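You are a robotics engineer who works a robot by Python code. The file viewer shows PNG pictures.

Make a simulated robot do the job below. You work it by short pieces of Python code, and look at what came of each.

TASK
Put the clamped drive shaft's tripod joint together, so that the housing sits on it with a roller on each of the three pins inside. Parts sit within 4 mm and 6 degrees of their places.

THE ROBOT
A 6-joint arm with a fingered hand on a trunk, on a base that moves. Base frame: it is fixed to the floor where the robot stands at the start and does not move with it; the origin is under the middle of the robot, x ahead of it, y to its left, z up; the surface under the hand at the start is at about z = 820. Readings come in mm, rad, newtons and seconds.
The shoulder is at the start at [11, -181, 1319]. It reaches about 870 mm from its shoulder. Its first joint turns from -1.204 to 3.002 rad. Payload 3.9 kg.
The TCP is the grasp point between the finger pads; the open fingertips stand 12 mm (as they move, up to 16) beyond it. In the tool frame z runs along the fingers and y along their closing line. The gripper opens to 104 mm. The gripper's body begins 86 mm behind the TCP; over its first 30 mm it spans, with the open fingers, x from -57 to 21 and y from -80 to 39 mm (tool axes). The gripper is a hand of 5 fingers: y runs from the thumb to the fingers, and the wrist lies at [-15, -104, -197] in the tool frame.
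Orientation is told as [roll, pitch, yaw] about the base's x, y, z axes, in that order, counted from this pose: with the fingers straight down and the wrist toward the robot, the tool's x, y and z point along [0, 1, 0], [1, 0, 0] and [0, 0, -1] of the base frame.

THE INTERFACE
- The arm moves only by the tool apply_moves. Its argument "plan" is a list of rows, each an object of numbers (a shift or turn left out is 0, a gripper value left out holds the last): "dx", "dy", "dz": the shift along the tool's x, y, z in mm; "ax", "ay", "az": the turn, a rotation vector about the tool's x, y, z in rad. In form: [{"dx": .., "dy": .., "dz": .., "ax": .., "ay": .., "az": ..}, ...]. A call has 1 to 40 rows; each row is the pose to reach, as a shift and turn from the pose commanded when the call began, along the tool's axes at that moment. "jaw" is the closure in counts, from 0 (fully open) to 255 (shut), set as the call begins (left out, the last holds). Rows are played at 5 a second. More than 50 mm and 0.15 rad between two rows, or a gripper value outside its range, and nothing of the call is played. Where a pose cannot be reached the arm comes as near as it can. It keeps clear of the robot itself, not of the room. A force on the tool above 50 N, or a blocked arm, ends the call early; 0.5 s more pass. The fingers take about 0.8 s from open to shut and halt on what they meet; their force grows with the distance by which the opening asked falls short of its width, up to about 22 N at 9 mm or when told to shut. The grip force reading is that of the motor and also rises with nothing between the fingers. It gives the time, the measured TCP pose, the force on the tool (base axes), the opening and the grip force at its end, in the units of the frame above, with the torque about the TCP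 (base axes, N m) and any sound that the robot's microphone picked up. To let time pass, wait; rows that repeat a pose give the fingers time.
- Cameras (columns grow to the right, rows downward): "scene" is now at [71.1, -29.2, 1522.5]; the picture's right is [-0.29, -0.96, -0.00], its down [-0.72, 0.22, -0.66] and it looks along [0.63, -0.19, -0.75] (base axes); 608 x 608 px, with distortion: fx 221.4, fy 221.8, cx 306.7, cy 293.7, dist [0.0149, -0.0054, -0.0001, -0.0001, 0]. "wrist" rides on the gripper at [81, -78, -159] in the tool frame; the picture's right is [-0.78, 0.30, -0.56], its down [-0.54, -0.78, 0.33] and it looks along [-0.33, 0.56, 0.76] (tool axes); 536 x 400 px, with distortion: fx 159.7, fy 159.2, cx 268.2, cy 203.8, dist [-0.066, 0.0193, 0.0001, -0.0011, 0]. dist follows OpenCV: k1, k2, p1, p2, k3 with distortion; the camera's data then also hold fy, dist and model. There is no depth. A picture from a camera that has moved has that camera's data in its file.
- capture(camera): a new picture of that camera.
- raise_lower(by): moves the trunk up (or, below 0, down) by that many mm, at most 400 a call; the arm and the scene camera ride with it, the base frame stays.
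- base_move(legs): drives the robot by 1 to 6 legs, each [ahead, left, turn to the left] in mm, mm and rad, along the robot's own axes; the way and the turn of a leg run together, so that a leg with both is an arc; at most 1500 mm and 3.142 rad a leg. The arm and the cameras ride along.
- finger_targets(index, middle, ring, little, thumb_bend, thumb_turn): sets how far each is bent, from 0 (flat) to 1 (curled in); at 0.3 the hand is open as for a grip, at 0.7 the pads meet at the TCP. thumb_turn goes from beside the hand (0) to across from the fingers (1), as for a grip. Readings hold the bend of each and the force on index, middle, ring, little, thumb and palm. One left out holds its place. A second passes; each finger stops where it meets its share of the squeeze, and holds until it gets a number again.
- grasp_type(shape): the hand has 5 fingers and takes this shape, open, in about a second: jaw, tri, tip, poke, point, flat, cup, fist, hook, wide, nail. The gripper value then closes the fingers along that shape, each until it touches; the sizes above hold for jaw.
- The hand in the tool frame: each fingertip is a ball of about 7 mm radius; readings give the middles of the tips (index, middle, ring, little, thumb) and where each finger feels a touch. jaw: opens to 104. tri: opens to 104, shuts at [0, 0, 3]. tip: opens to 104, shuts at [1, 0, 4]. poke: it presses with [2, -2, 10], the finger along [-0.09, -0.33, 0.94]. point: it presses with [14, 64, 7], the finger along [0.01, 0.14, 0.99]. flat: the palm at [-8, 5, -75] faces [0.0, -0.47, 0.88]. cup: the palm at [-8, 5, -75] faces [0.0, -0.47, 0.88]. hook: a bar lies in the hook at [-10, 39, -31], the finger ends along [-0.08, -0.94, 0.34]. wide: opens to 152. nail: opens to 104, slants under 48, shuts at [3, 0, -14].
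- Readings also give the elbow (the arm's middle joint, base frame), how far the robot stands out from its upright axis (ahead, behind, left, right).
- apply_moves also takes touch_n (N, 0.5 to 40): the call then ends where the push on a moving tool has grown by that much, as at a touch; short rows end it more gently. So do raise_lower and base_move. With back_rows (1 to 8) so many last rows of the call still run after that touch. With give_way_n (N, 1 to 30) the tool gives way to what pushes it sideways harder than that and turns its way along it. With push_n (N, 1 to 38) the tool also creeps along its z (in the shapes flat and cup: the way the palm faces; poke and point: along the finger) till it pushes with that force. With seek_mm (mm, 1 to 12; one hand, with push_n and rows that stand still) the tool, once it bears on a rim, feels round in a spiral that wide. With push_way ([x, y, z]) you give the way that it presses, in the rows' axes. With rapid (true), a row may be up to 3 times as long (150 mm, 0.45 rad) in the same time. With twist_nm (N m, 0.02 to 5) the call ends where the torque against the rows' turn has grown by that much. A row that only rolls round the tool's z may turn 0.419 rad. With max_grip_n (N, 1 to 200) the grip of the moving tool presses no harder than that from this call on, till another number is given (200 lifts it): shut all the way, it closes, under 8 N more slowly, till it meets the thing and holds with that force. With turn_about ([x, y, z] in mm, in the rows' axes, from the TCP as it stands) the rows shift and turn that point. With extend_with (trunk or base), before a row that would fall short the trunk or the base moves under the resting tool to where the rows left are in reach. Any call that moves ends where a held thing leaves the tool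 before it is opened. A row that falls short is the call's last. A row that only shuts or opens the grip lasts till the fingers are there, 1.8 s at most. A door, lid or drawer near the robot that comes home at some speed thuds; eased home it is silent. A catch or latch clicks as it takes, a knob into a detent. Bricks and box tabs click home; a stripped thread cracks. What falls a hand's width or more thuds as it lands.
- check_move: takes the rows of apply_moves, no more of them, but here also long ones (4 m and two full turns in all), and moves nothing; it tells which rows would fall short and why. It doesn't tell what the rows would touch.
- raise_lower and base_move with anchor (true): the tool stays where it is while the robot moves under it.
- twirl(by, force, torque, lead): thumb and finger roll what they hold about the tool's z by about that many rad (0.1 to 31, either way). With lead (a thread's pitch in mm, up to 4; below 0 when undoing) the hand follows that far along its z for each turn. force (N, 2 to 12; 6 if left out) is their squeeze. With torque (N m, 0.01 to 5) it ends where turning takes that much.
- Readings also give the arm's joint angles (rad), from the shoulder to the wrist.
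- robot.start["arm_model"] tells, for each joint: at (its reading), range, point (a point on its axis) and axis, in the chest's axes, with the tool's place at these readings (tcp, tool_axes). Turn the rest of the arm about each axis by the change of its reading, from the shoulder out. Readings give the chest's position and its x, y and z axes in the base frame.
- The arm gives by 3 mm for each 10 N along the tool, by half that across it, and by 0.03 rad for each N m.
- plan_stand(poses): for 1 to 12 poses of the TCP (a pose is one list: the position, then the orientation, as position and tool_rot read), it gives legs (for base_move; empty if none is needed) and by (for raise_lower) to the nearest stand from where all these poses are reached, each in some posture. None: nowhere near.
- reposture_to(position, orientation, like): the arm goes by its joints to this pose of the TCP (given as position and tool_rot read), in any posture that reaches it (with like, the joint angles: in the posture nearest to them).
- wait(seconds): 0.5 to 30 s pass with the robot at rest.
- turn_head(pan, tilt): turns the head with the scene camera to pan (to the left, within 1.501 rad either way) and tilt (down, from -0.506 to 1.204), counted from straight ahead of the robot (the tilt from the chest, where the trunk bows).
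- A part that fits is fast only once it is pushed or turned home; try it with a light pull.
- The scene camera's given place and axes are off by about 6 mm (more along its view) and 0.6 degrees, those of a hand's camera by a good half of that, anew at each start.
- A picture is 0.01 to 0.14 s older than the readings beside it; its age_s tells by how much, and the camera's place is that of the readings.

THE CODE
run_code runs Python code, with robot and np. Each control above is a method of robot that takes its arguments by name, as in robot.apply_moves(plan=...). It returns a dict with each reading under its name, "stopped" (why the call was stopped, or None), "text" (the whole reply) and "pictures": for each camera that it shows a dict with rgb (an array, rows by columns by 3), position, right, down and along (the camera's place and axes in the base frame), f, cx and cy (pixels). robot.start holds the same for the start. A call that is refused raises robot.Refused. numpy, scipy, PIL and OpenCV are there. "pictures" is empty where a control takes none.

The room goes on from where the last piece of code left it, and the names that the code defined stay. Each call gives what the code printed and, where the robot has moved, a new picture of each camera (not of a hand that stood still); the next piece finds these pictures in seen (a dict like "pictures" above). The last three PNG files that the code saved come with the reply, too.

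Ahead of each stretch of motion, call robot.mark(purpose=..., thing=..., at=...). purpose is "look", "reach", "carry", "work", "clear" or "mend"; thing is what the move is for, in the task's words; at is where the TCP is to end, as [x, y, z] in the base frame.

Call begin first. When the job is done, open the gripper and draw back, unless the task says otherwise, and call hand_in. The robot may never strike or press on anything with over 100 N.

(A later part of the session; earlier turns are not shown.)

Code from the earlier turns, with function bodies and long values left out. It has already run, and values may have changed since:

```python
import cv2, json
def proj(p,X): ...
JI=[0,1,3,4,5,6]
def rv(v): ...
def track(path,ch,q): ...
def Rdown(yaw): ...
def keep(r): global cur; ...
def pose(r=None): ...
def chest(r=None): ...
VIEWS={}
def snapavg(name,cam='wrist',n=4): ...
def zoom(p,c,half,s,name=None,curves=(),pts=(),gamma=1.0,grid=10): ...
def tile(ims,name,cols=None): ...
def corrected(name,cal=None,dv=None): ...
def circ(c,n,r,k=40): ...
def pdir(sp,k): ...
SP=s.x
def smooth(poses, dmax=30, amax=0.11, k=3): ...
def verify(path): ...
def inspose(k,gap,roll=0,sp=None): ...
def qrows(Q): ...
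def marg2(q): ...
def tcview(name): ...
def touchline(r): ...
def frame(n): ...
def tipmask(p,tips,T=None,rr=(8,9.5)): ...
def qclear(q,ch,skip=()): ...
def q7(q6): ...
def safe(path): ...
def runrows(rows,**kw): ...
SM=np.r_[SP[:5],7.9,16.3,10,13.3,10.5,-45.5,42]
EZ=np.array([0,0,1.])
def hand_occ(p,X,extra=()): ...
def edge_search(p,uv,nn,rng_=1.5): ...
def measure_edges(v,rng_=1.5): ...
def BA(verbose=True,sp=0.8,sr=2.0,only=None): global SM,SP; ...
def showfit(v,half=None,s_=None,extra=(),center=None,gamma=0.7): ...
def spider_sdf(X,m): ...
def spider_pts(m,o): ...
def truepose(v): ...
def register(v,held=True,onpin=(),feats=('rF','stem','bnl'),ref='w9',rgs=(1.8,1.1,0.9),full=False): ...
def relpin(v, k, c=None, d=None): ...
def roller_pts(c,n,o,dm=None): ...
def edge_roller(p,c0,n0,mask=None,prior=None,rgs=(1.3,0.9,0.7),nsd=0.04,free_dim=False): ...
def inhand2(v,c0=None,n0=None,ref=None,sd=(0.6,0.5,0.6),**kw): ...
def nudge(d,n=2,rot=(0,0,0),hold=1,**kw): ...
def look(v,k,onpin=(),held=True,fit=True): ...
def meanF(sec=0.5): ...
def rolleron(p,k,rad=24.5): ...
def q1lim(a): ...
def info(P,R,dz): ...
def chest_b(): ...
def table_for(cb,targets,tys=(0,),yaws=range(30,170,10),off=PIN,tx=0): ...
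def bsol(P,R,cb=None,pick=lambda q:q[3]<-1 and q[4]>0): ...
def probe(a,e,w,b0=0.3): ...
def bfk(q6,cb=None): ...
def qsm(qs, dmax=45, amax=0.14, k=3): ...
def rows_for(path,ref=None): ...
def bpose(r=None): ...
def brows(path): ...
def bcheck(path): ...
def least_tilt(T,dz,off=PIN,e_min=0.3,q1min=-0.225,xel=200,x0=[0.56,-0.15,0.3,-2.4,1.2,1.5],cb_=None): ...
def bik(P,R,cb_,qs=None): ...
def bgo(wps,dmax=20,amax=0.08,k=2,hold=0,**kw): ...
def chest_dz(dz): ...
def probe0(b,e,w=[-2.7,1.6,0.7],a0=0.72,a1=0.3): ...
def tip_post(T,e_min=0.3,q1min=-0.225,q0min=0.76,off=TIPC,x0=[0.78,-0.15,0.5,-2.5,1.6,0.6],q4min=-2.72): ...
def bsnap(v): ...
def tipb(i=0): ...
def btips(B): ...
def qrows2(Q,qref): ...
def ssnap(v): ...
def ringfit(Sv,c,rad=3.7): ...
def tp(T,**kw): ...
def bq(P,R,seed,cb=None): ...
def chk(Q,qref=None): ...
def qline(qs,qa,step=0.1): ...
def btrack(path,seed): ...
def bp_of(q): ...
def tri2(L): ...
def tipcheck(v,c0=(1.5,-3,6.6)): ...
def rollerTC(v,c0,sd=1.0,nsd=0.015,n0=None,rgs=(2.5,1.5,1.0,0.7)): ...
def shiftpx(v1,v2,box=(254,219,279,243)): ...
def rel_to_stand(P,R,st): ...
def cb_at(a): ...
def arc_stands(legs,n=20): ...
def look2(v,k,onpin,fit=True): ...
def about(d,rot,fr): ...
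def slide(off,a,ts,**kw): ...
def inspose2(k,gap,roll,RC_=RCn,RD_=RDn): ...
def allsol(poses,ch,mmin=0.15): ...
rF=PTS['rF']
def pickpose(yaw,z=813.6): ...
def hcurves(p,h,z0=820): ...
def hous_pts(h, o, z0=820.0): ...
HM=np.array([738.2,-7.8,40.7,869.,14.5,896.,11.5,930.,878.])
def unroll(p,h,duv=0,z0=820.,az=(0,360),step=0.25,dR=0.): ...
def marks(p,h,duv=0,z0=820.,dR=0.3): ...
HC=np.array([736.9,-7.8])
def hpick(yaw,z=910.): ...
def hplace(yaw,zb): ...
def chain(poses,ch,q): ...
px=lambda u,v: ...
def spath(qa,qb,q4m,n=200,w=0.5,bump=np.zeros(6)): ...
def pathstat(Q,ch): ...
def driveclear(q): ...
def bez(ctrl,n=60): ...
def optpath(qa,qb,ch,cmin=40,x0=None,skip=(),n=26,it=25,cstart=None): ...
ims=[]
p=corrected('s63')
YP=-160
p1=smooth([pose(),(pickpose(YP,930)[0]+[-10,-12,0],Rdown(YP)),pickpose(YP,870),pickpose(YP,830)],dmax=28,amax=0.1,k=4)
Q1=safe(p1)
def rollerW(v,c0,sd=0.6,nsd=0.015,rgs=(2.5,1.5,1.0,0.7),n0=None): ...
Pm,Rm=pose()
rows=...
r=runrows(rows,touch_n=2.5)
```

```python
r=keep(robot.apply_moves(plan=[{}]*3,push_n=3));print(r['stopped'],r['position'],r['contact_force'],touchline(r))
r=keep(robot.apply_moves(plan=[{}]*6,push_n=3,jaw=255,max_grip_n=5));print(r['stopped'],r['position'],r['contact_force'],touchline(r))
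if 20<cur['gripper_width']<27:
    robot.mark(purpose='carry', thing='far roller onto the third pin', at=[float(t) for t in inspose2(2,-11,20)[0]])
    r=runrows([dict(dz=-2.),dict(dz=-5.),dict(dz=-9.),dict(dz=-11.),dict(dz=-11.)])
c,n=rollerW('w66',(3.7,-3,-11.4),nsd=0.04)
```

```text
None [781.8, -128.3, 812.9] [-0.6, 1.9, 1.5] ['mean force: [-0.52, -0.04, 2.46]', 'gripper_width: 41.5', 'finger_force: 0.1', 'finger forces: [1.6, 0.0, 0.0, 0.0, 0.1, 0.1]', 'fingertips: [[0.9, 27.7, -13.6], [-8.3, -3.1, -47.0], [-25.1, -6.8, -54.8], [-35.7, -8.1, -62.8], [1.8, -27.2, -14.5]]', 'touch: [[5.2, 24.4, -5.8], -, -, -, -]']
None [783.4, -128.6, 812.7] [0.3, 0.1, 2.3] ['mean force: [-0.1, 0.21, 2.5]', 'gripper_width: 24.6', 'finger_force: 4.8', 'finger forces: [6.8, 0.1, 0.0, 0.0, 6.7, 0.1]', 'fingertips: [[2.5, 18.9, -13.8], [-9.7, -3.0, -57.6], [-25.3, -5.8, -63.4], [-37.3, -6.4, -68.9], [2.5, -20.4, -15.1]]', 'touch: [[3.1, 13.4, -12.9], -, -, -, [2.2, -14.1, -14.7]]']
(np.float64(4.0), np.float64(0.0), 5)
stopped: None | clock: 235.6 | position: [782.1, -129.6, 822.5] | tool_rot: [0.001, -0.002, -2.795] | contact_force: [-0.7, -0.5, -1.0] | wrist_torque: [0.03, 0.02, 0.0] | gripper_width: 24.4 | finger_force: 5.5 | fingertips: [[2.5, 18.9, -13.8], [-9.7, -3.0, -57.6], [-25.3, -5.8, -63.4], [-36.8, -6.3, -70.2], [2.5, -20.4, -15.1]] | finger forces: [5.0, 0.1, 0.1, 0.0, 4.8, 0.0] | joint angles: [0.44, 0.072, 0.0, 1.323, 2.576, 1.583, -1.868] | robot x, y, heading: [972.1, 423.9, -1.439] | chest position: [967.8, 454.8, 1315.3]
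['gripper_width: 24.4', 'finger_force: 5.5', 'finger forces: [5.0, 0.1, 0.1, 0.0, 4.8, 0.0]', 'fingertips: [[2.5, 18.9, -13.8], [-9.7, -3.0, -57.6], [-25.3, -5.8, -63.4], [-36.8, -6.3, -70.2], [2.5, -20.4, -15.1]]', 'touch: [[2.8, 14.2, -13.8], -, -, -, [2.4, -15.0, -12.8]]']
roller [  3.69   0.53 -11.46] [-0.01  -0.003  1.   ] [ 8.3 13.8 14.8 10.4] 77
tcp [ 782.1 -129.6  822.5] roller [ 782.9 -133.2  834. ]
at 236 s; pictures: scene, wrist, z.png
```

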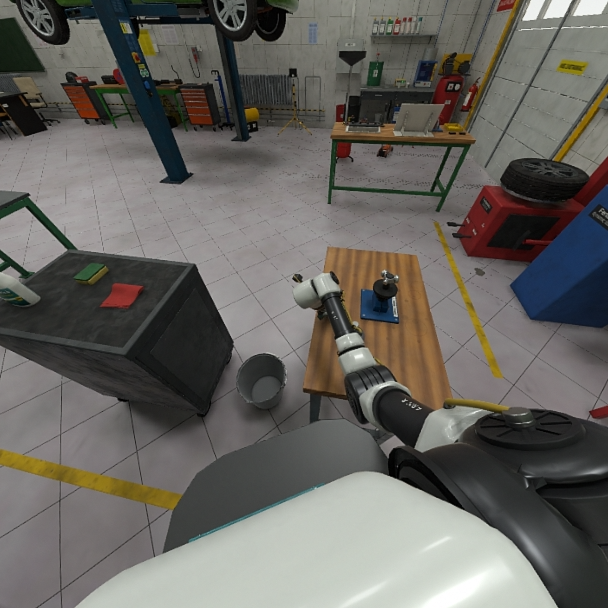

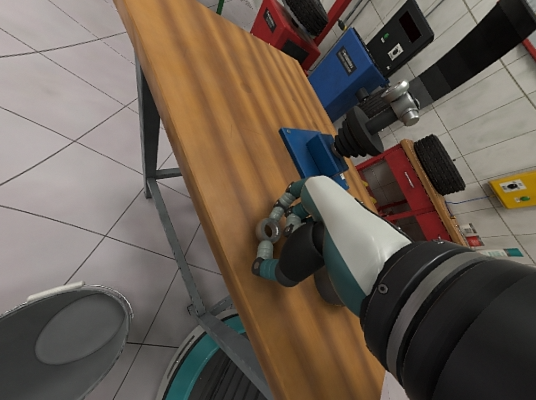

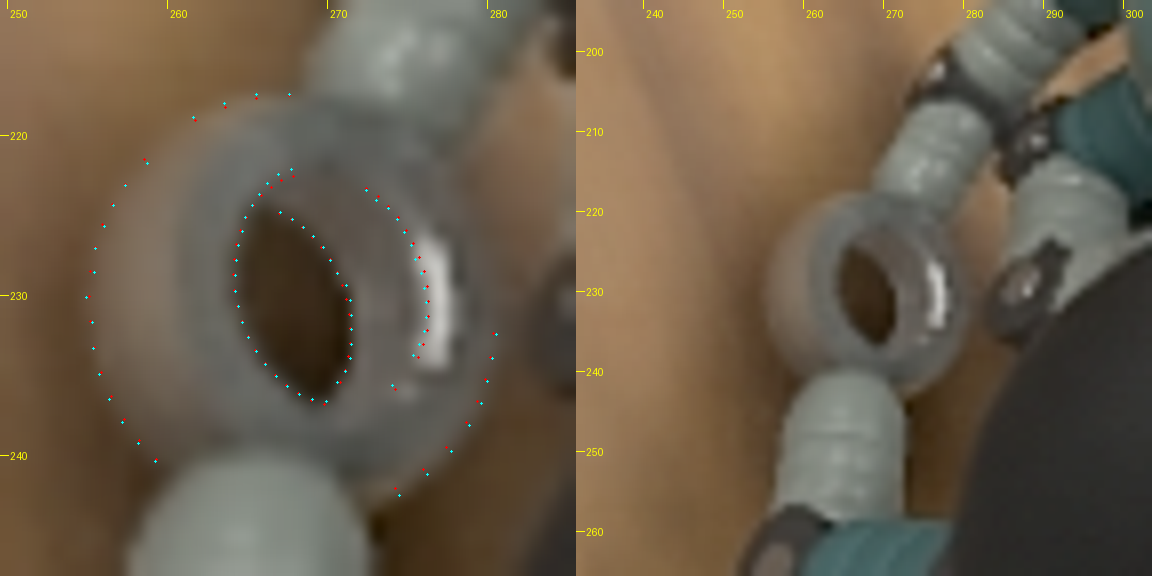

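```python
RC=np.array([3.6,0.2,-11.5]);RD=np.array([-0.005,0.0,1.0]);RD/=np.linalg.norm(RD);RREF=RC.copy();ROLL=20
ch=chest();qa=np.array(cur['joint angles'])[JI]
Pe,Re=inspose(2,12,ROLL);Pv,Rv=inspose(2,32,ROLL);Pv=Pv+[0,0,28]
Qe,m=chain([(Pe,Re),(Pv,Rv),inspose(2,-11,ROLL)],ch,q7([0.37,0.15,1.38,1.91,1.61,0.12]));print(m,[q[JI].round(2) for q in Qe],[qclear(q,ch) for q in Qe],[qclear(q,ch,skip=('spider','shaft','boot')) for q in Qe])
Qu,_=chain([(pose()[0]+[-8,0,35],pose()[1])],ch,q7(qa))
ctrl=optpath(Qu[0][JI],Qe[1][JI],ch,cmin=35)
Q=bez(ctrl,100);P,L,A=pathstat(Q,ch);print(np.round(ctrl,2),L,A,[qclear(q7(q),ch) for q in Q[::9]])
print(np.c_[Q[::11],P[::11]].round(2))
```

```text
0.3446989770333857 [array([0.36, 0.11, 1.41, 1.88, 1.62, 0.09]), array([ 0.32,  0.08,  1.57,  1.84,  1.66, -0.02]), array([0.41, 0.15, 1.33, 1.92, 1.6 , 0.11])] [(-2.0, 'spider', 0), (21.1, 'spider', 0), (-24.9, 'spider', 0)] [(29.7, 'stem', 21), (26.6, 'stem', 19), (41.8, 'stem', 22)]
[[ 0.44  0.11  1.42  2.61  1.67 -1.92]
 [ 0.19  0.34  1.84  2.88  1.61 -1.31]
 [ 0.28 -0.09  1.82  1.75  1.52 -0.9 ]
 [ 0.32  0.08  1.57  1.84  1.66 -0.02]] 226 2.09 [(32.5, 'table', 0), (36.7, 'housing', 11), (38.4, 'housing', 11), (35.9, 'stem', 16), (35.3, 'stem', 16), (36.4, 'stem', 16), (38.1, 'stem', 16), (39.3, 'stem', 16), (39.1, 'stem', 16), (37.3, 'stem', 16), (33.7, 'stem', 19), (21.1, 'spider', 0)]
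[[   0.44    0.11    1.42    2.61    1.67   -1.92  774.1  -129.59  857.51]
 [   0.37    0.16    1.54    2.65    1.65   -1.73  752.67 -130.88  871.7 ]
 [   0.32    0.18    1.64    2.61    1.63   -1.54  736.68 -133.74  890.09]
 [   0.29    0.17    1.7     2.51    1.61   -1.35  722.03 -136.97  911.  ]
 [   0.28    0.14    1.74    2.37    1.59   -1.17  707.09 -138.66  933.58]
 [   0.27    0.1     1.75    2.21    1.58   -0.97  692.03 -137.35  956.45]
 [   0.28    0.06    1.73    2.06    1.58   -0.77  677.58 -132.84  977.49]
 [   0.29    0.04    1.7     1.93    1.6    -0.54  663.48 -126.    993.84]
 [   0.31    0.04    1.64    1.85    1.62   -0.29  647.2  -117.52 1002.11]
 [   0.32    0.08    1.57    1.84    1.66   -0.02  623.5  -106.32  998.93]]
at 236 s; pictures: none, as the robot has not moved
```

```python
Qr=qsm([Qu[0][JI]]+list(bez(ctrl,40)[1:])+[Qe[0][JI]],dmax=20,amax=0.11,k=3);print(len(Qr))
rows=qrows(Qr)
# correct the model offset at the end of the path by blending to the exact Cartesian goal
Pm,Rm=pose();path=[(Pm+Rm@np.array([x['dx'],x['dy'],x['dz']]),Rm@rv([x['ax'],x['ay'],x['az']])) for x in rows]
dP=Pe-path[-1][0];dA=cv2.Rodrigues(Re@path[-1][1].T)[0].ravel();print(dP,dA)
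n_=len(path);path=[(P_+dP*(i+1)/n_,rv(dA*(i+1)/n_)@R_) for i,(P_,R_) in enumerate(path)]
r=runrows(rows_for(path));print('out of reach' in r['text'])
o=look2('w67',2,(0,1));relpin('w67',2,RC,RD)
```

```text
25
[4.382 0.898 2.935] [0.001 0.006 0.002]
(np.float64(15.5), np.float64(0.108), 25)
stopped: None | clock: 240.9 | position: [608.4, -121.1, 970.2] | tool_rot: [1.575, 0.345, 2.293] | contact_force: [-0.8, 0.3, -0.7] | wrist_torque: [-0.03, 0.02, 0.0] | gripper_width: 24.4 | finger_force: 5.4 | fingertips: [[2.5, 18.9, -13.8], [-9.7, -3.0, -57.6], [-25.3, -5.8, -63.4], [-36.8, -6.3, -70.2], [2.5, -20.4, -15.1]] | finger forces: [5.1, 0.0, 0.0, 0.1, 4.8, 0.0] | joint angles: [0.361, 0.103, 0.0, 1.421, 1.862, 1.623, 0.082] | robot x, y, heading: [972.1, 423.9, -1.439] | chest position: [967.4, 454.9, 1315.3]
['gripper_width: 24.4', 'finger_force: 5.4', 'finger forces: [5.1, 0.0, 0.0, 0.1, 4.8, 0.0]', 'fingertips: [[2.5, 18.9, -13.8], [-9.7, -3.0, -57.6], [-25.3, -5.8, -63.4], [-36.8, -6.3, -70.2], [2.5, -20.4, -15.1]]', 'touch: [[3.5, 13.6, -13.9], -, -, -, [1.7, -15.2, -13.8]]']
False
w67 edges 19 dv [ 0.6  0.8 -0.  -1.   0.7 -0.2]
roller [  3.53   0.36 -11.68] [-0.005  0.006  1.   ] [ 8.3 13.8 14.8 10.4] 68
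pin end in tool [5.69 1.6  4.53] axis [-0.003  0.002  1.   ] | shift needed [2.2  1.22 0.  ] gap 11.12 axis err [ 0.002 -0.004  0.   ]
pin end in tool [5.69 1.6  4.53] axis [-0.003  0.002  1.   ] | shift needed [2.14 1.38 0.  ] gap 10.93 axis err [0.002 0.002 0.   ]
at 241 s; pictures: scene, wrist, a.png
```

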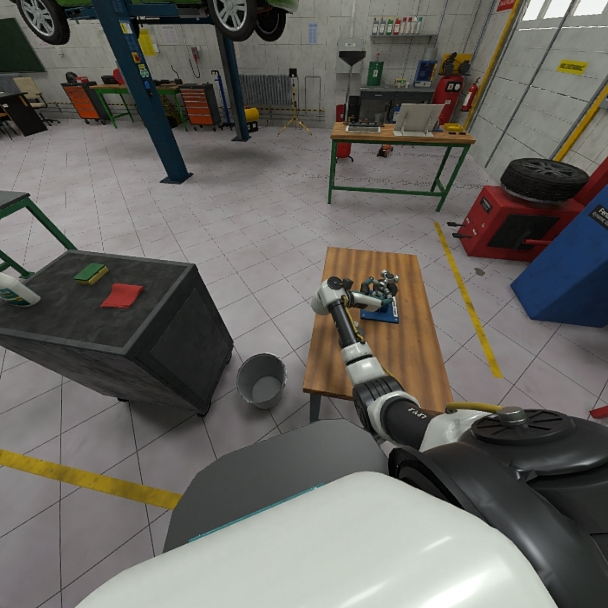

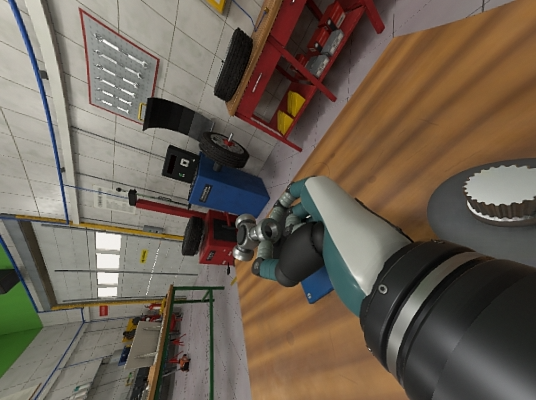

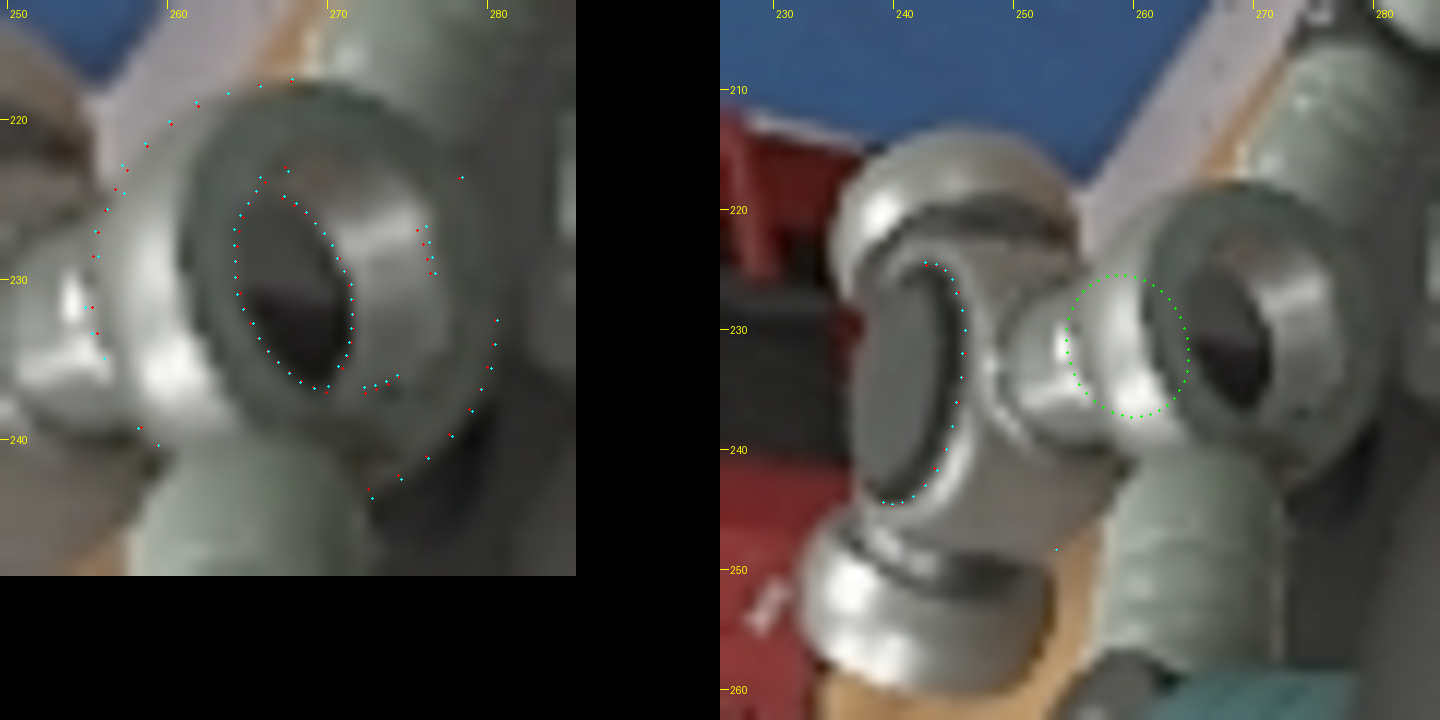

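```python
def sphere_sil(c,n,o,R=14.9,hw=5.0,k=72):
    v=o-c;D=np.linalg.norm(v);a_,b_,v=frame(v);t=np.linspace(0,2*np.pi,k,endpoint=False)[:,None]
    rr=R*np.sqrt(1-(R/D)**2);X=c+v*R*R/D+rr*(np.cos(t)*a_+np.sin(t)*b_);T=-np.sin(t)*a_+np.cos(t)*b_
    return X,T,np.abs((X-c)@n)<hw
p=corrected('w67');ex=[]
for k in (0,1):
    c_=SP[:3]+24.7*pdir(SP,k)-[0,0,0.4];X,T,ok_=sphere_sil(c_,pdir(SP,k),p['position'])
    ex+=[(proj(p,X[ok_]),'yellow'),(proj(p,circ(c_+5.2*pdir(SP,k),pdir(SP,k),13.8,60)),'orange'),(proj(p,circ(c_-5.2*pdir(SP,k),pdir(SP,k),13.8,60)),'magenta')]
X,T,K=spider_pts(SM,p['position'])
zoom(p,(254,236),30,18,'z.png',curves=ex+[(proj(p,X),'red')],gamma=0.7)
```

```text
at 241 s; pictures: z.png
```

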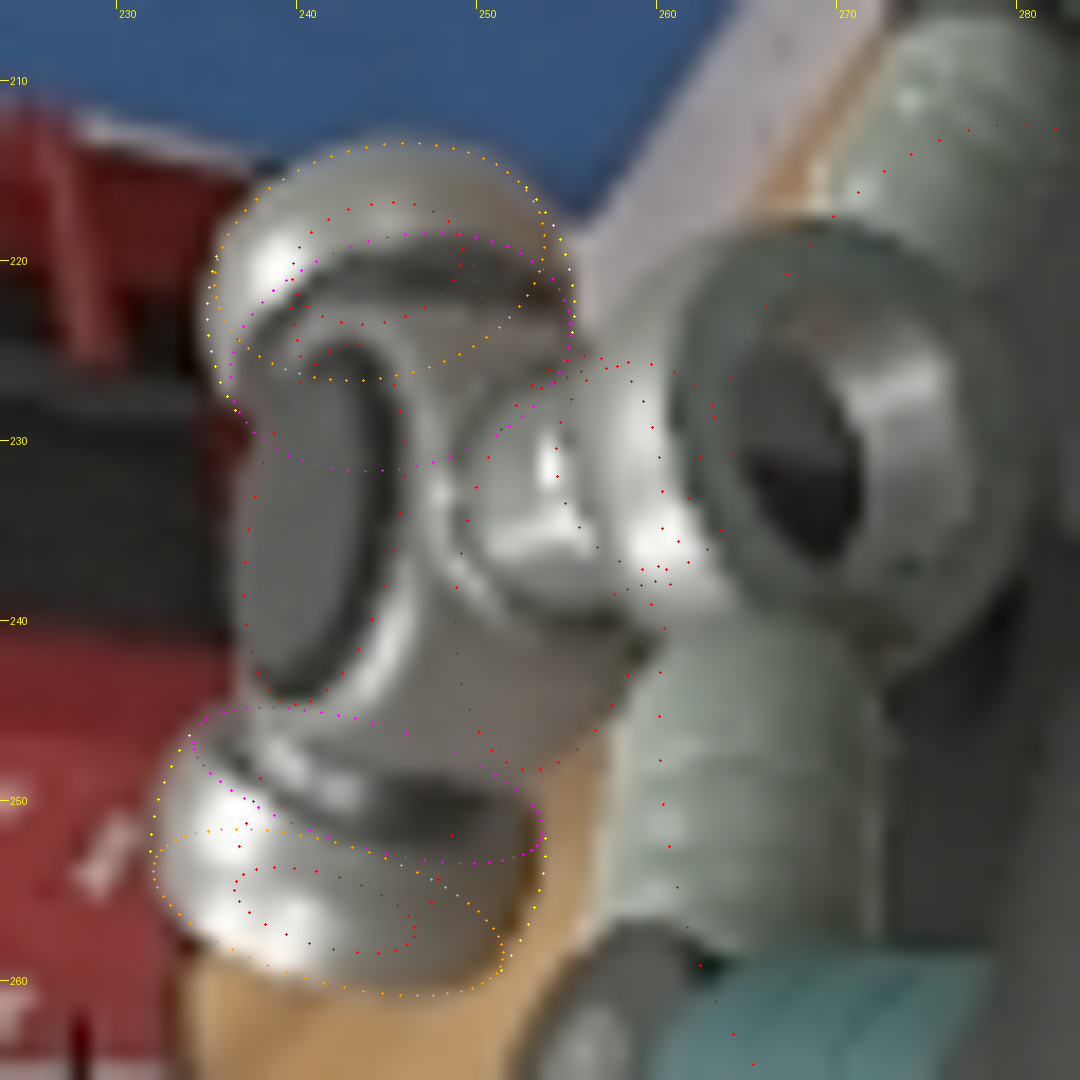

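```python
off,gap,a=relpin('w67',2,RC,RD)
r=slide([0,0,0],np.array([0,0,0]),[0],) if False else None
rows=[dict(zip(('dx','dy','dz'),map(float,off*f+a*t))) for f,t in ((0.5,1.5),(1,4),(1,6),(1,7),(1,7))]
r=runrows(rows,touch_n=2.5)
o=look2('w68',2,(0,1));relpin('w68',2,RC,RD)
```

```text
pin end in tool [5.69 1.6  4.53] axis [-0.003  0.002  1.   ] | shift needed [2.14 1.38 0.  ] gap 10.93 axis err [0.002 0.002 0.   ]
(np.float64(2.8), np.float64(0.0), 5)
stopped: None | clock: 242.2 | position: [602.7, -124.1, 971.7] | tool_rot: [1.575, 0.345, 2.293] | contact_force: [0.8, 0.6, 0.3] | wrist_torque: [-0.02, 0.0, 0.0] | gripper_width: 24.4 | finger_force: 4.6 | fingertips: [[2.5, 18.9, -13.8], [-9.7, -3.0, -57.6], [-25.3, -5.8, -63.4], [-36.8, -6.3, -70.2], [2.5, -20.4, -15.1]] | finger forces: [5.2, 0.1, 0.1, 0.0, 4.8, 0.0] | joint angles: [0.37, 0.119, 0.0, 1.414, 1.878, 1.62, 0.079] | robot x, y, heading: [972.1, 423.9, -1.439] | chest position: [967.4, 454.9, 1315.3]
['gripper_width: 24.4', 'finger_force: 4.6', 'finger forces: [5.2, 0.1, 0.1, 0.0, 4.8, 0.0]', 'fingertips: [[2.5, 18.9, -13.8], [-9.7, -3.0, -57.6], [-25.3, -5.8, -63.4], [-36.8, -6.3, -70.2], [2.5, -20.4, -15.1]]', 'touch: [[3.2, 14.3, -13.5], -, -, -, [1.7, -15.7, -14.1]]']
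w68 edges 19 dv [ 0.7  0.6  0.  -0.8  0.8 -0.1]
roller [  3.64   0.36 -11.76] [-0.013  0.012  1.   ] [ 8.3 13.8 14.8 10.4] 65
pin end in tool [ 3.79  0.48 -1.64] axis [-0.003  0.001  1.   ] | shift needed [0.18 0.11 0.  ] gap 5.02 axis err [ 0.01  -0.011  0.   ]
pin end in tool [ 3.79  0.48 -1.64] axis [-0.003  0.001  1.   ] | shift needed [0.21 0.27 0.  ] gap 4.76 axis err [0.002 0.001 0.   ]
at 242 s; pictures: scene, wrist, a.png
```

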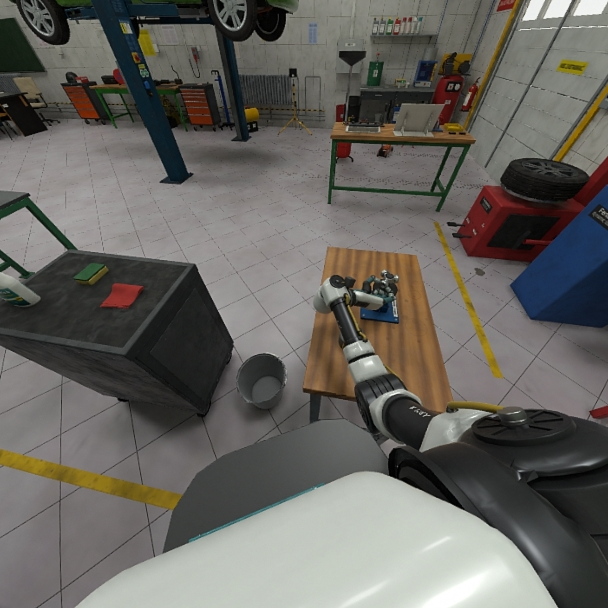

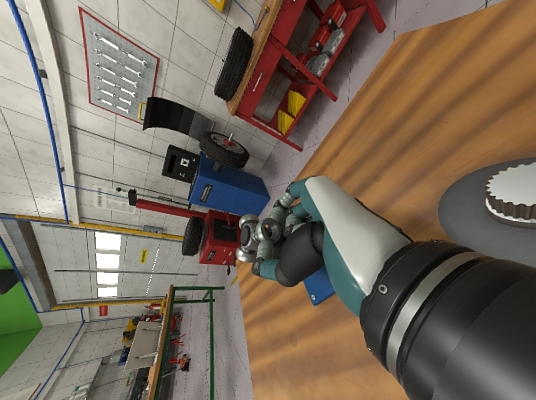

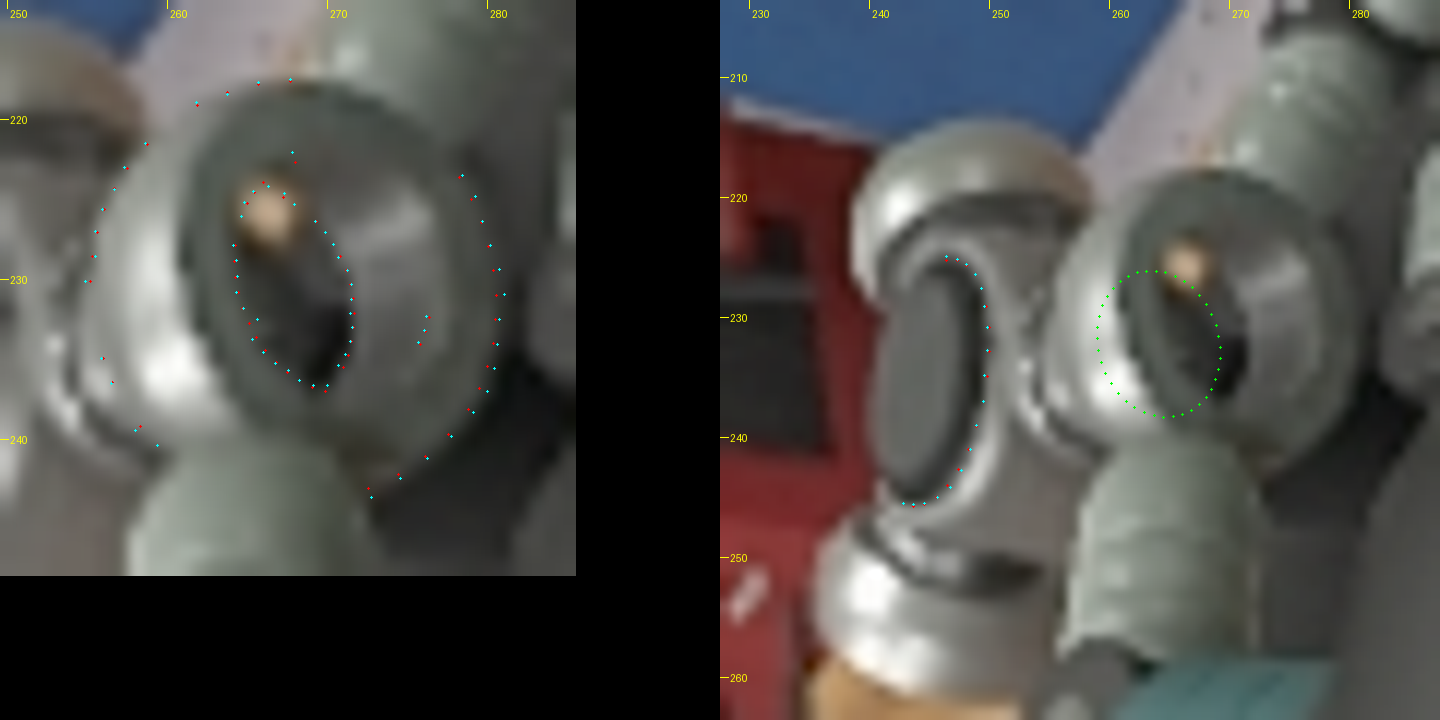

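```python
P68=pose()
r=slide([0.2,0.1,0],a,[1.5,3,4.2,5.4,6.6,7.8,9,10.2],touch_n=2.5)
print('advance',((pose()[0]-P68[0])@P68[1]).round(2))
o=look2('w69',2,(0,1));relpin('w69',2,RC,RD)
```

```text
None F(tool) [-0.8  0.3  0.1] T [-0.016 -0.014 -0.037] ['gripper_width: 24.4', 'finger_force: 5.2', 'finger forces: [5.2, 0.1, 0.1, 0.1, 5.0, 0.0]', 'fingertips: [[2.5, 18.9, -13.8], [-9.7, -3.0, -57.6], [-25.3, -5.8, -63.4], [-36.8, -6.3, -70.2], [2.5, -20.4, -15.1]]', 'touch: [[3.5, 13.5, -13.9], -, -, -, [1.4, -14.5, -13.5]]']
advance [-0.11  0.7   9.04]
w69 edges 16 dv [ 0.3  0.2  0.1 -0.3  0.4 -0. ]
roller [  3.44   0.08 -11.73] [-0.061  0.002  0.998] [ 8.3 13.8 14.8 10.4] 78
pin end in tool [  3.28  -0.58 -10.81] axis [-0.003  0.001  1.   ] | shift needed [-0.15 -0.66  0.  ] gap -4.19 axis err [ 0.058 -0.001  0.002]
pin end in tool [  3.28  -0.58 -10.81] axis [-0.003  0.001  1.   ] | shift needed [-0.31 -0.78 -0.  ] gap -4.41 axis err [0.002 0.001 0.   ]
at 244 s; pictures: scene, wrist, a.png
```

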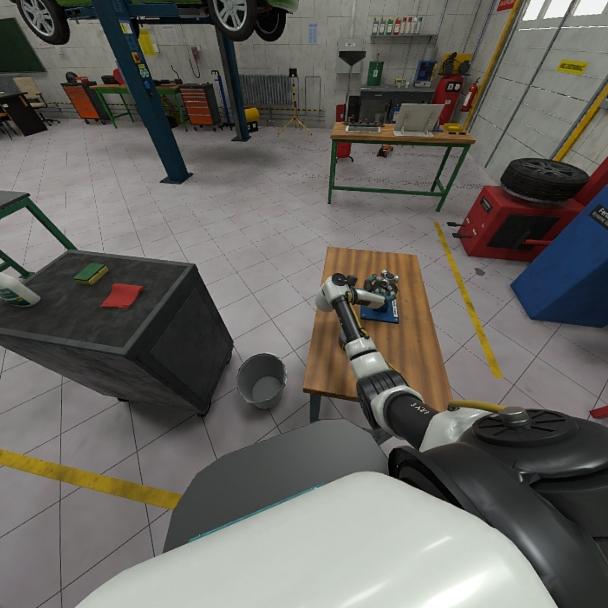

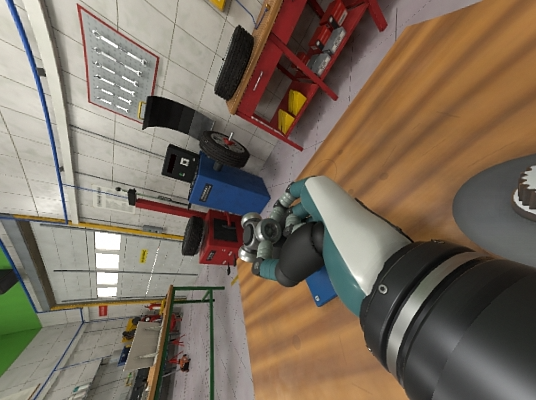

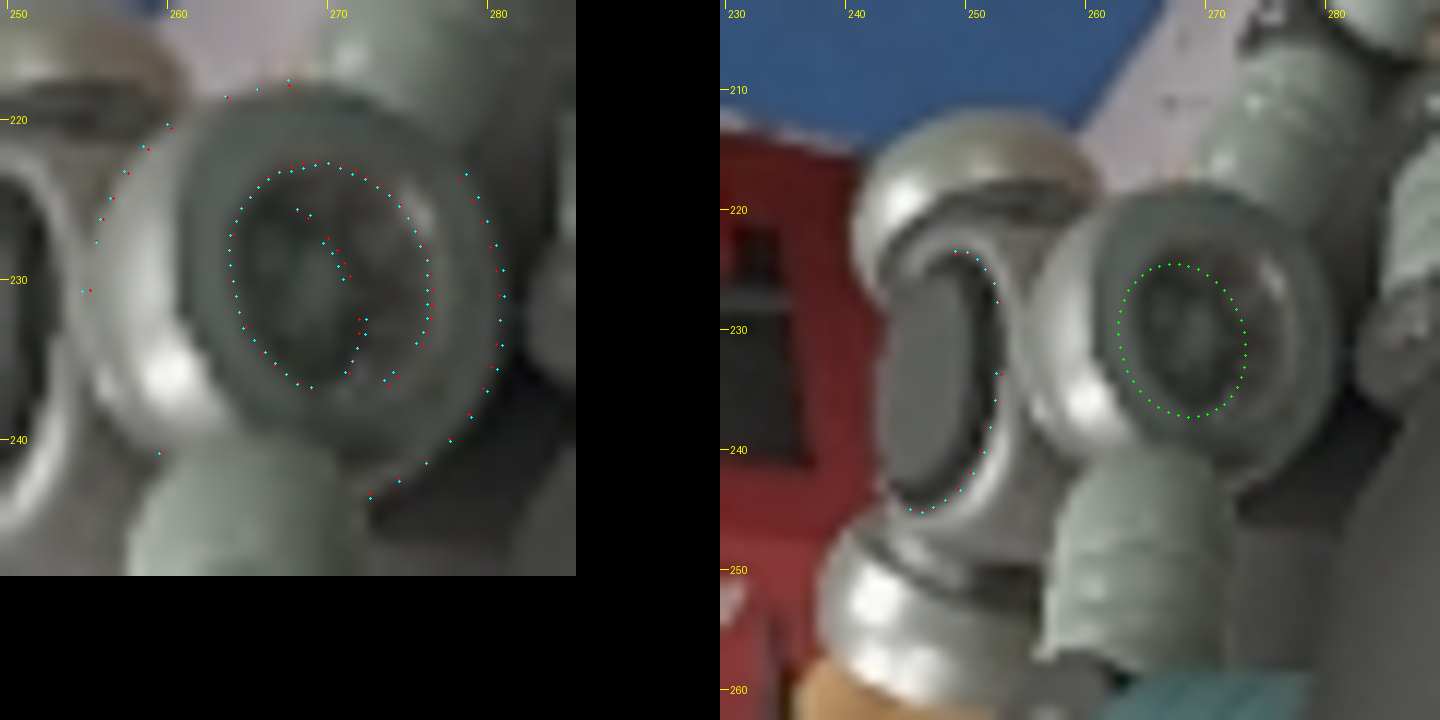

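```python
P69=pose()
r=slide([-0.15,-0.3,0],a,[1.3,2.6,3.8,4.8,5.7,6.5,7.2,7.8,7.8],touch_n=4.5)
print('advance',((pose()[0]-P69[0])@P69[1]).round(2))
meanF();o=look2('w70',2,(0,1));relpin('w70',2,RC,RD)
```

```text
None F(tool) [-1.8  0.5 -3.3] T [-0.014  0.05   0.003] ['gripper_width: 23.2', 'finger_force: 5.1', 'finger forces: [5.8, 0.0, 0.0, 0.0, 4.9, 0.0]', 'fingertips: [[1.6, 19.1, -14.0], [-9.7, -3.0, -57.6], [-24.4, -4.3, -64.0], [-36.8, -6.3, -70.2], [1.7, -20.3, -14.8]]', 'touch: [[2.1, 14.4, -12.4], -, -, -, [1.2, -14.8, -13.5]]']
advance [ 1.42 -0.7   7.22]
mean F(tool) [-1.74  0.72 -2.89] torque(tool) [0.002 0.035 0.023] [5.8, 0.1, 0.1, 0.0, 5.1, 0.0]
w70 edges 18 dv [ 0.2  0.3  0.  -0.4  0.2 -0.2]
roller [  2.56   0.66 -11.87] [-0.025 -0.026  0.999] [ 8.3 13.8 14.8 10.4] 62
pin end in tool [  1.68   0.37 -18.13] axis [-0.003  0.001  1.   ] | shift needed [-0.89 -0.28 -0.  ] gap -11.36 axis err [0.022 0.028 0.001]
pin end in tool [  1.68   0.37 -18.13] axis [-0.003  0.001  1.   ] | shift needed [-1.94  0.18 -0.01] gap -11.73 axis err [0.002 0.001 0.   ]
at 247 s; pictures: scene, wrist, a.png
```

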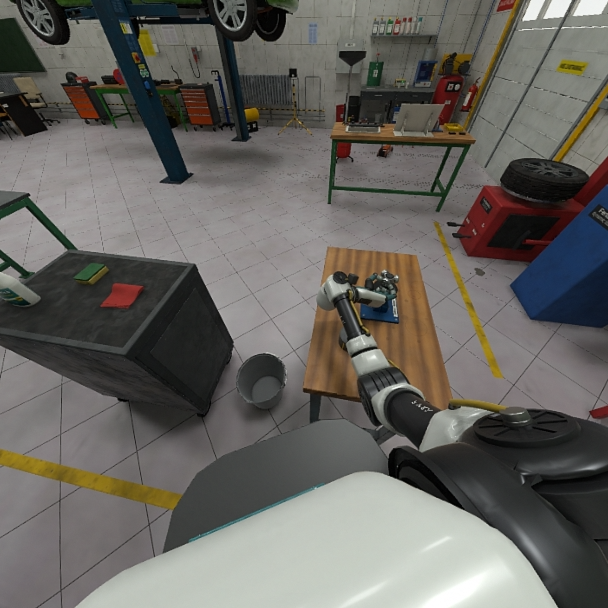

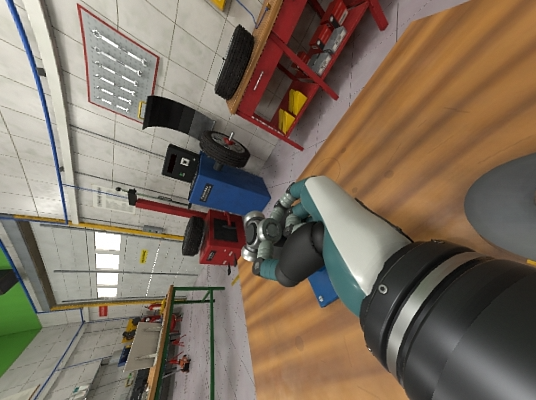

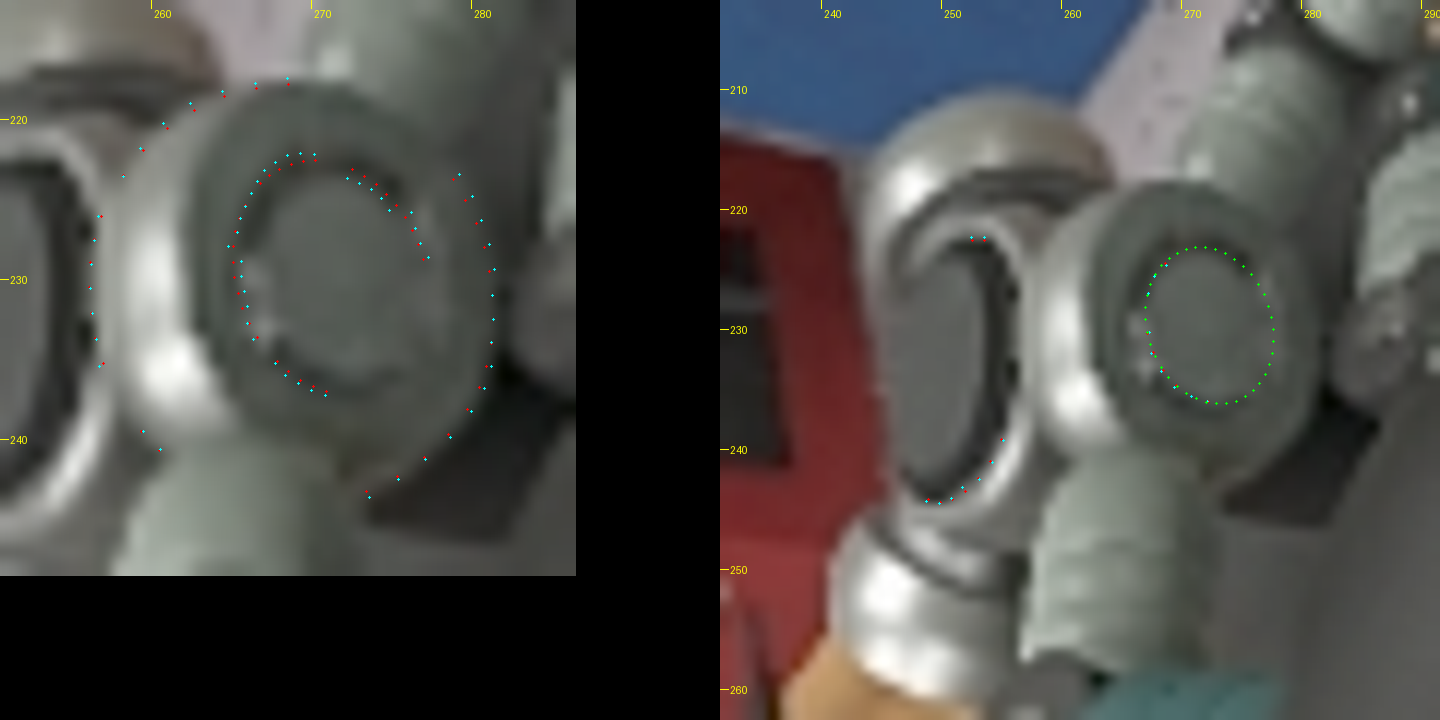

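```python
r=slide([-0.9,0.3,0],a,[0.2,0.7,0.9,0.9,0.9],touch_n=5)
meanF();o=look2('w71',2,(0,1))
print('spider',shiftpx('w70','w71',box=(243,212,256,256)),'roller',shiftpx('w70','w71',box=(259,219,281,239)))
```

```text
None F(tool) [-0.5 -1.8 -4.1] T [-0.01   0.032  0.016] ['mean force: [3.13, 1.8, -0.23]', 'gripper_width: 23.5', 'finger_force: 5.1', 'finger forces: [6.4, 0.1, 0.1, 0.0, 7.5, 0.0]', 'fingertips: [[1.6, 19.1, -14.0], [-9.7, -3.0, -57.6], [-24.4, -4.3, -64.0], [-36.8, -6.3, -70.2], [1.7, -20.3, -14.8]]', 'touch: [[2.6, 14.1, -13.4], -, -, -, [2.3, -15.2, -14.9]]']
mean F(tool) [-0.86 -0.71 -3.06] torque(tool) [-0.017  0.012  0.022] [6.5, 0.1, 0.0, 0.0, 7.7, 0.0]
w71 edges 20 dv [ 0.1  1.3 -0.1 -1.3  0.1 -0.4]
roller [  2.54   1.17 -11.92] [-0.036 -0.021  0.999] [ 8.3 13.8 14.8 10.4] 57
pin end in tool [  2.58  -0.48 -18.67] axis [-0.004  0.004  1.   ] | shift needed [ 0.01 -1.62  0.01] gap -11.86 axis err [0.032 0.025 0.001]
spider (0.992, array([ 0.062, -0.212])) roller (0.992, array([ 0.168, -0.246]))
at 248 s; pictures: scene, wrist, a.png
```

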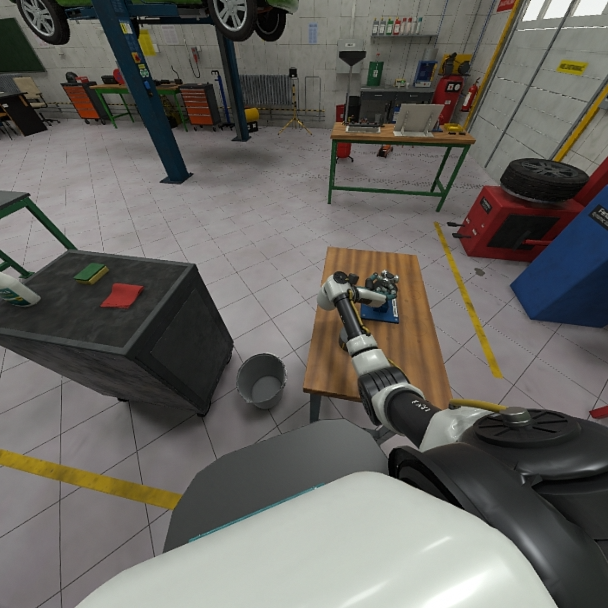

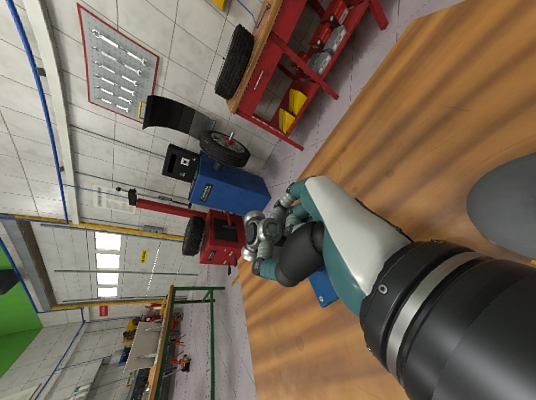

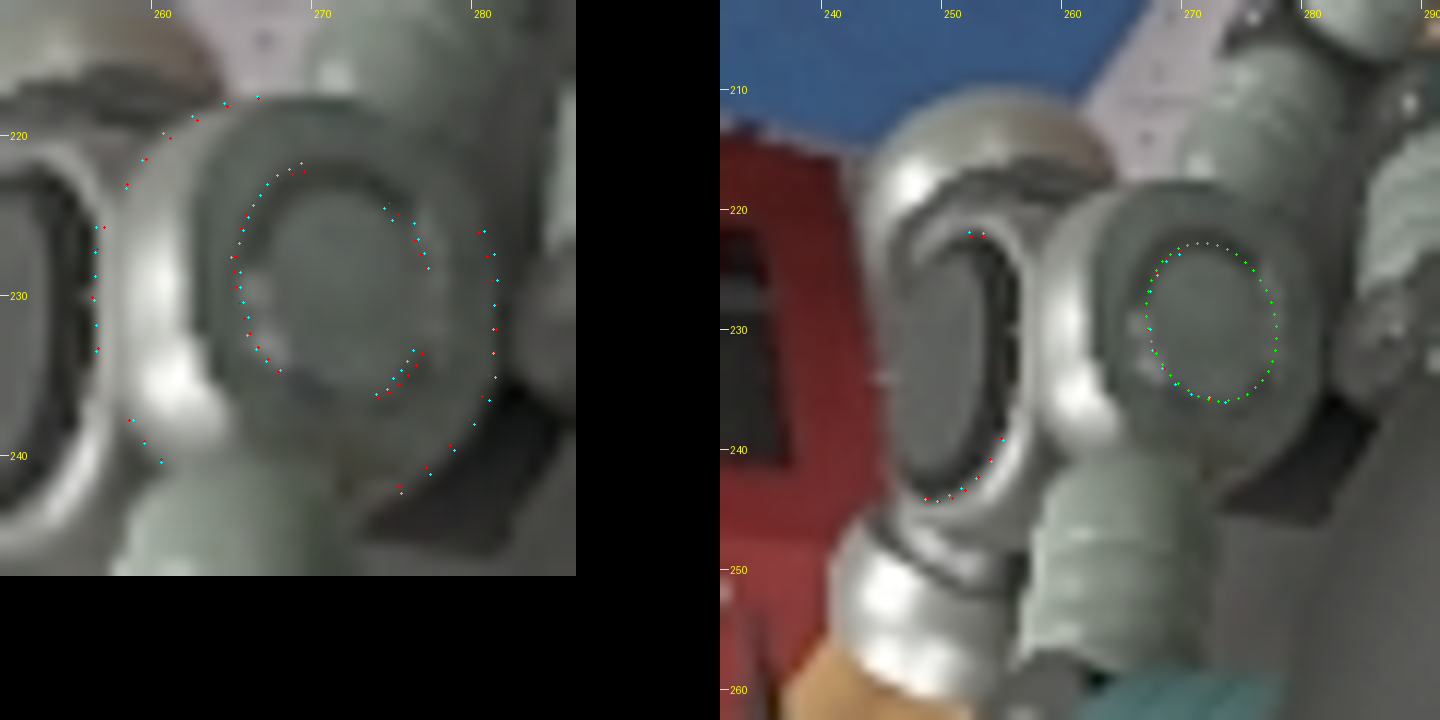

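```python
Pn,Rn=pose();up=Rn.T@EZ;back=np.array([0,0,-1.])
L=[(0.5,0),(1,0),(1.1,0),(1.1,0),(4,0),(11,0),(20,2),(28,10),(34,24),(38,38),(40,46)]
rows=[dict(zip(('dx','dy','dz'),map(float,back*b+up*u+np.array([-0.4,-0.3,0])))) for b,u in L]
path=[(Pn+Rn@np.array([x['dx'],x['dy'],x['dz']]),Rn) for x in rows]
Q_,ok=track(path,chest(),np.array(cur['joint angles']));print(ok,[qclear(q,chest(),skip=('spider','shaft','boot'))[0] for q in Q_])
robot.mark(purpose='clear', thing='third roller', at=[float(t) for t in path[-1][0]])
r=runrows(rows,jaw=144)
snapavg('w72');register('w72',held=False,onpin=(0,1,2),feats=())
def rsil(p,rads=(24.7,24.7,24.7)):
    ex=[]
    for k in range(3):
        c_=SP[:3]+rads[k]*pdir(SP,k)-[0,0,0.4];X,T,ok_=sphere_sil(c_,pdir(SP,k),p['position'])
        ex+=[(proj(p,X[ok_]),'yellow'),(proj(p,circ(c_+5.2*pdir(SP,k),pdir(SP,k),13.8,48)),'orange'),(proj(p,circ(c_-5.2*pdir(SP,k),pdir(SP,k),13.8,48)),'magenta')]
    return ex
p=corrected('w72');c0=proj(p,SM[:3])[0]
tile([zoom(p,c0,30,12,gamma=0.7,curves=rsil(p)),zoom(p,c0,30,12,gamma=0.7)],'a.png')
```

```text
True [40.6, 40.3, 40.3, 40.3, 38.7, 35.3, 31.7, 29.1, 30.5, 37.4, 42.6]
(np.float64(15.2), np.float64(0.0), 11)
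stopped: None | clock: 251.4 | position: [618.4, -108.1, 1017.7] | tool_rot: [1.573, 0.345, 2.295] | contact_force: [0.3, -0.3, -0.4] | wrist_torque: [0.0, -0.02, 0.0] | gripper_width: 44.4 | finger_force: 0.1 | fingertips: [[0.7, 29.7, -14.3], [-8.4, -4.2, -47.7], [-25.2, -6.7, -54.9], [-35.7, -7.9, -61.5], [1.6, -29.7, -15.1]] | finger forces: [0.0, 0.0, 0.0, 0.0, 0.1, 0.0] | joint angles: [0.328, 0.087, 0.0, 1.623, 1.838, 1.674, -0.08] | robot x, y, heading: [972.1, 423.9, -1.439] | chest position: [967.7, 455.2, 1315.3]
['gripper_width: 44.4', 'finger_force: 0.1', 'finger forces: [0.0, 0.0, 0.0, 0.0, 0.1, 0.0]', 'fingertips: [[0.7, 29.7, -14.3], [-8.4, -4.2, -47.7], [-25.2, -6.7, -54.9], [-35.7, -7.9, -61.5], [1.6, -29.7, -15.1]]']
w72 edges 9 dv [ 0.3  1.3 -0.2 -1.7  0.4 -0.1]
at 251 s; pictures: scene, wrist, a.png
```

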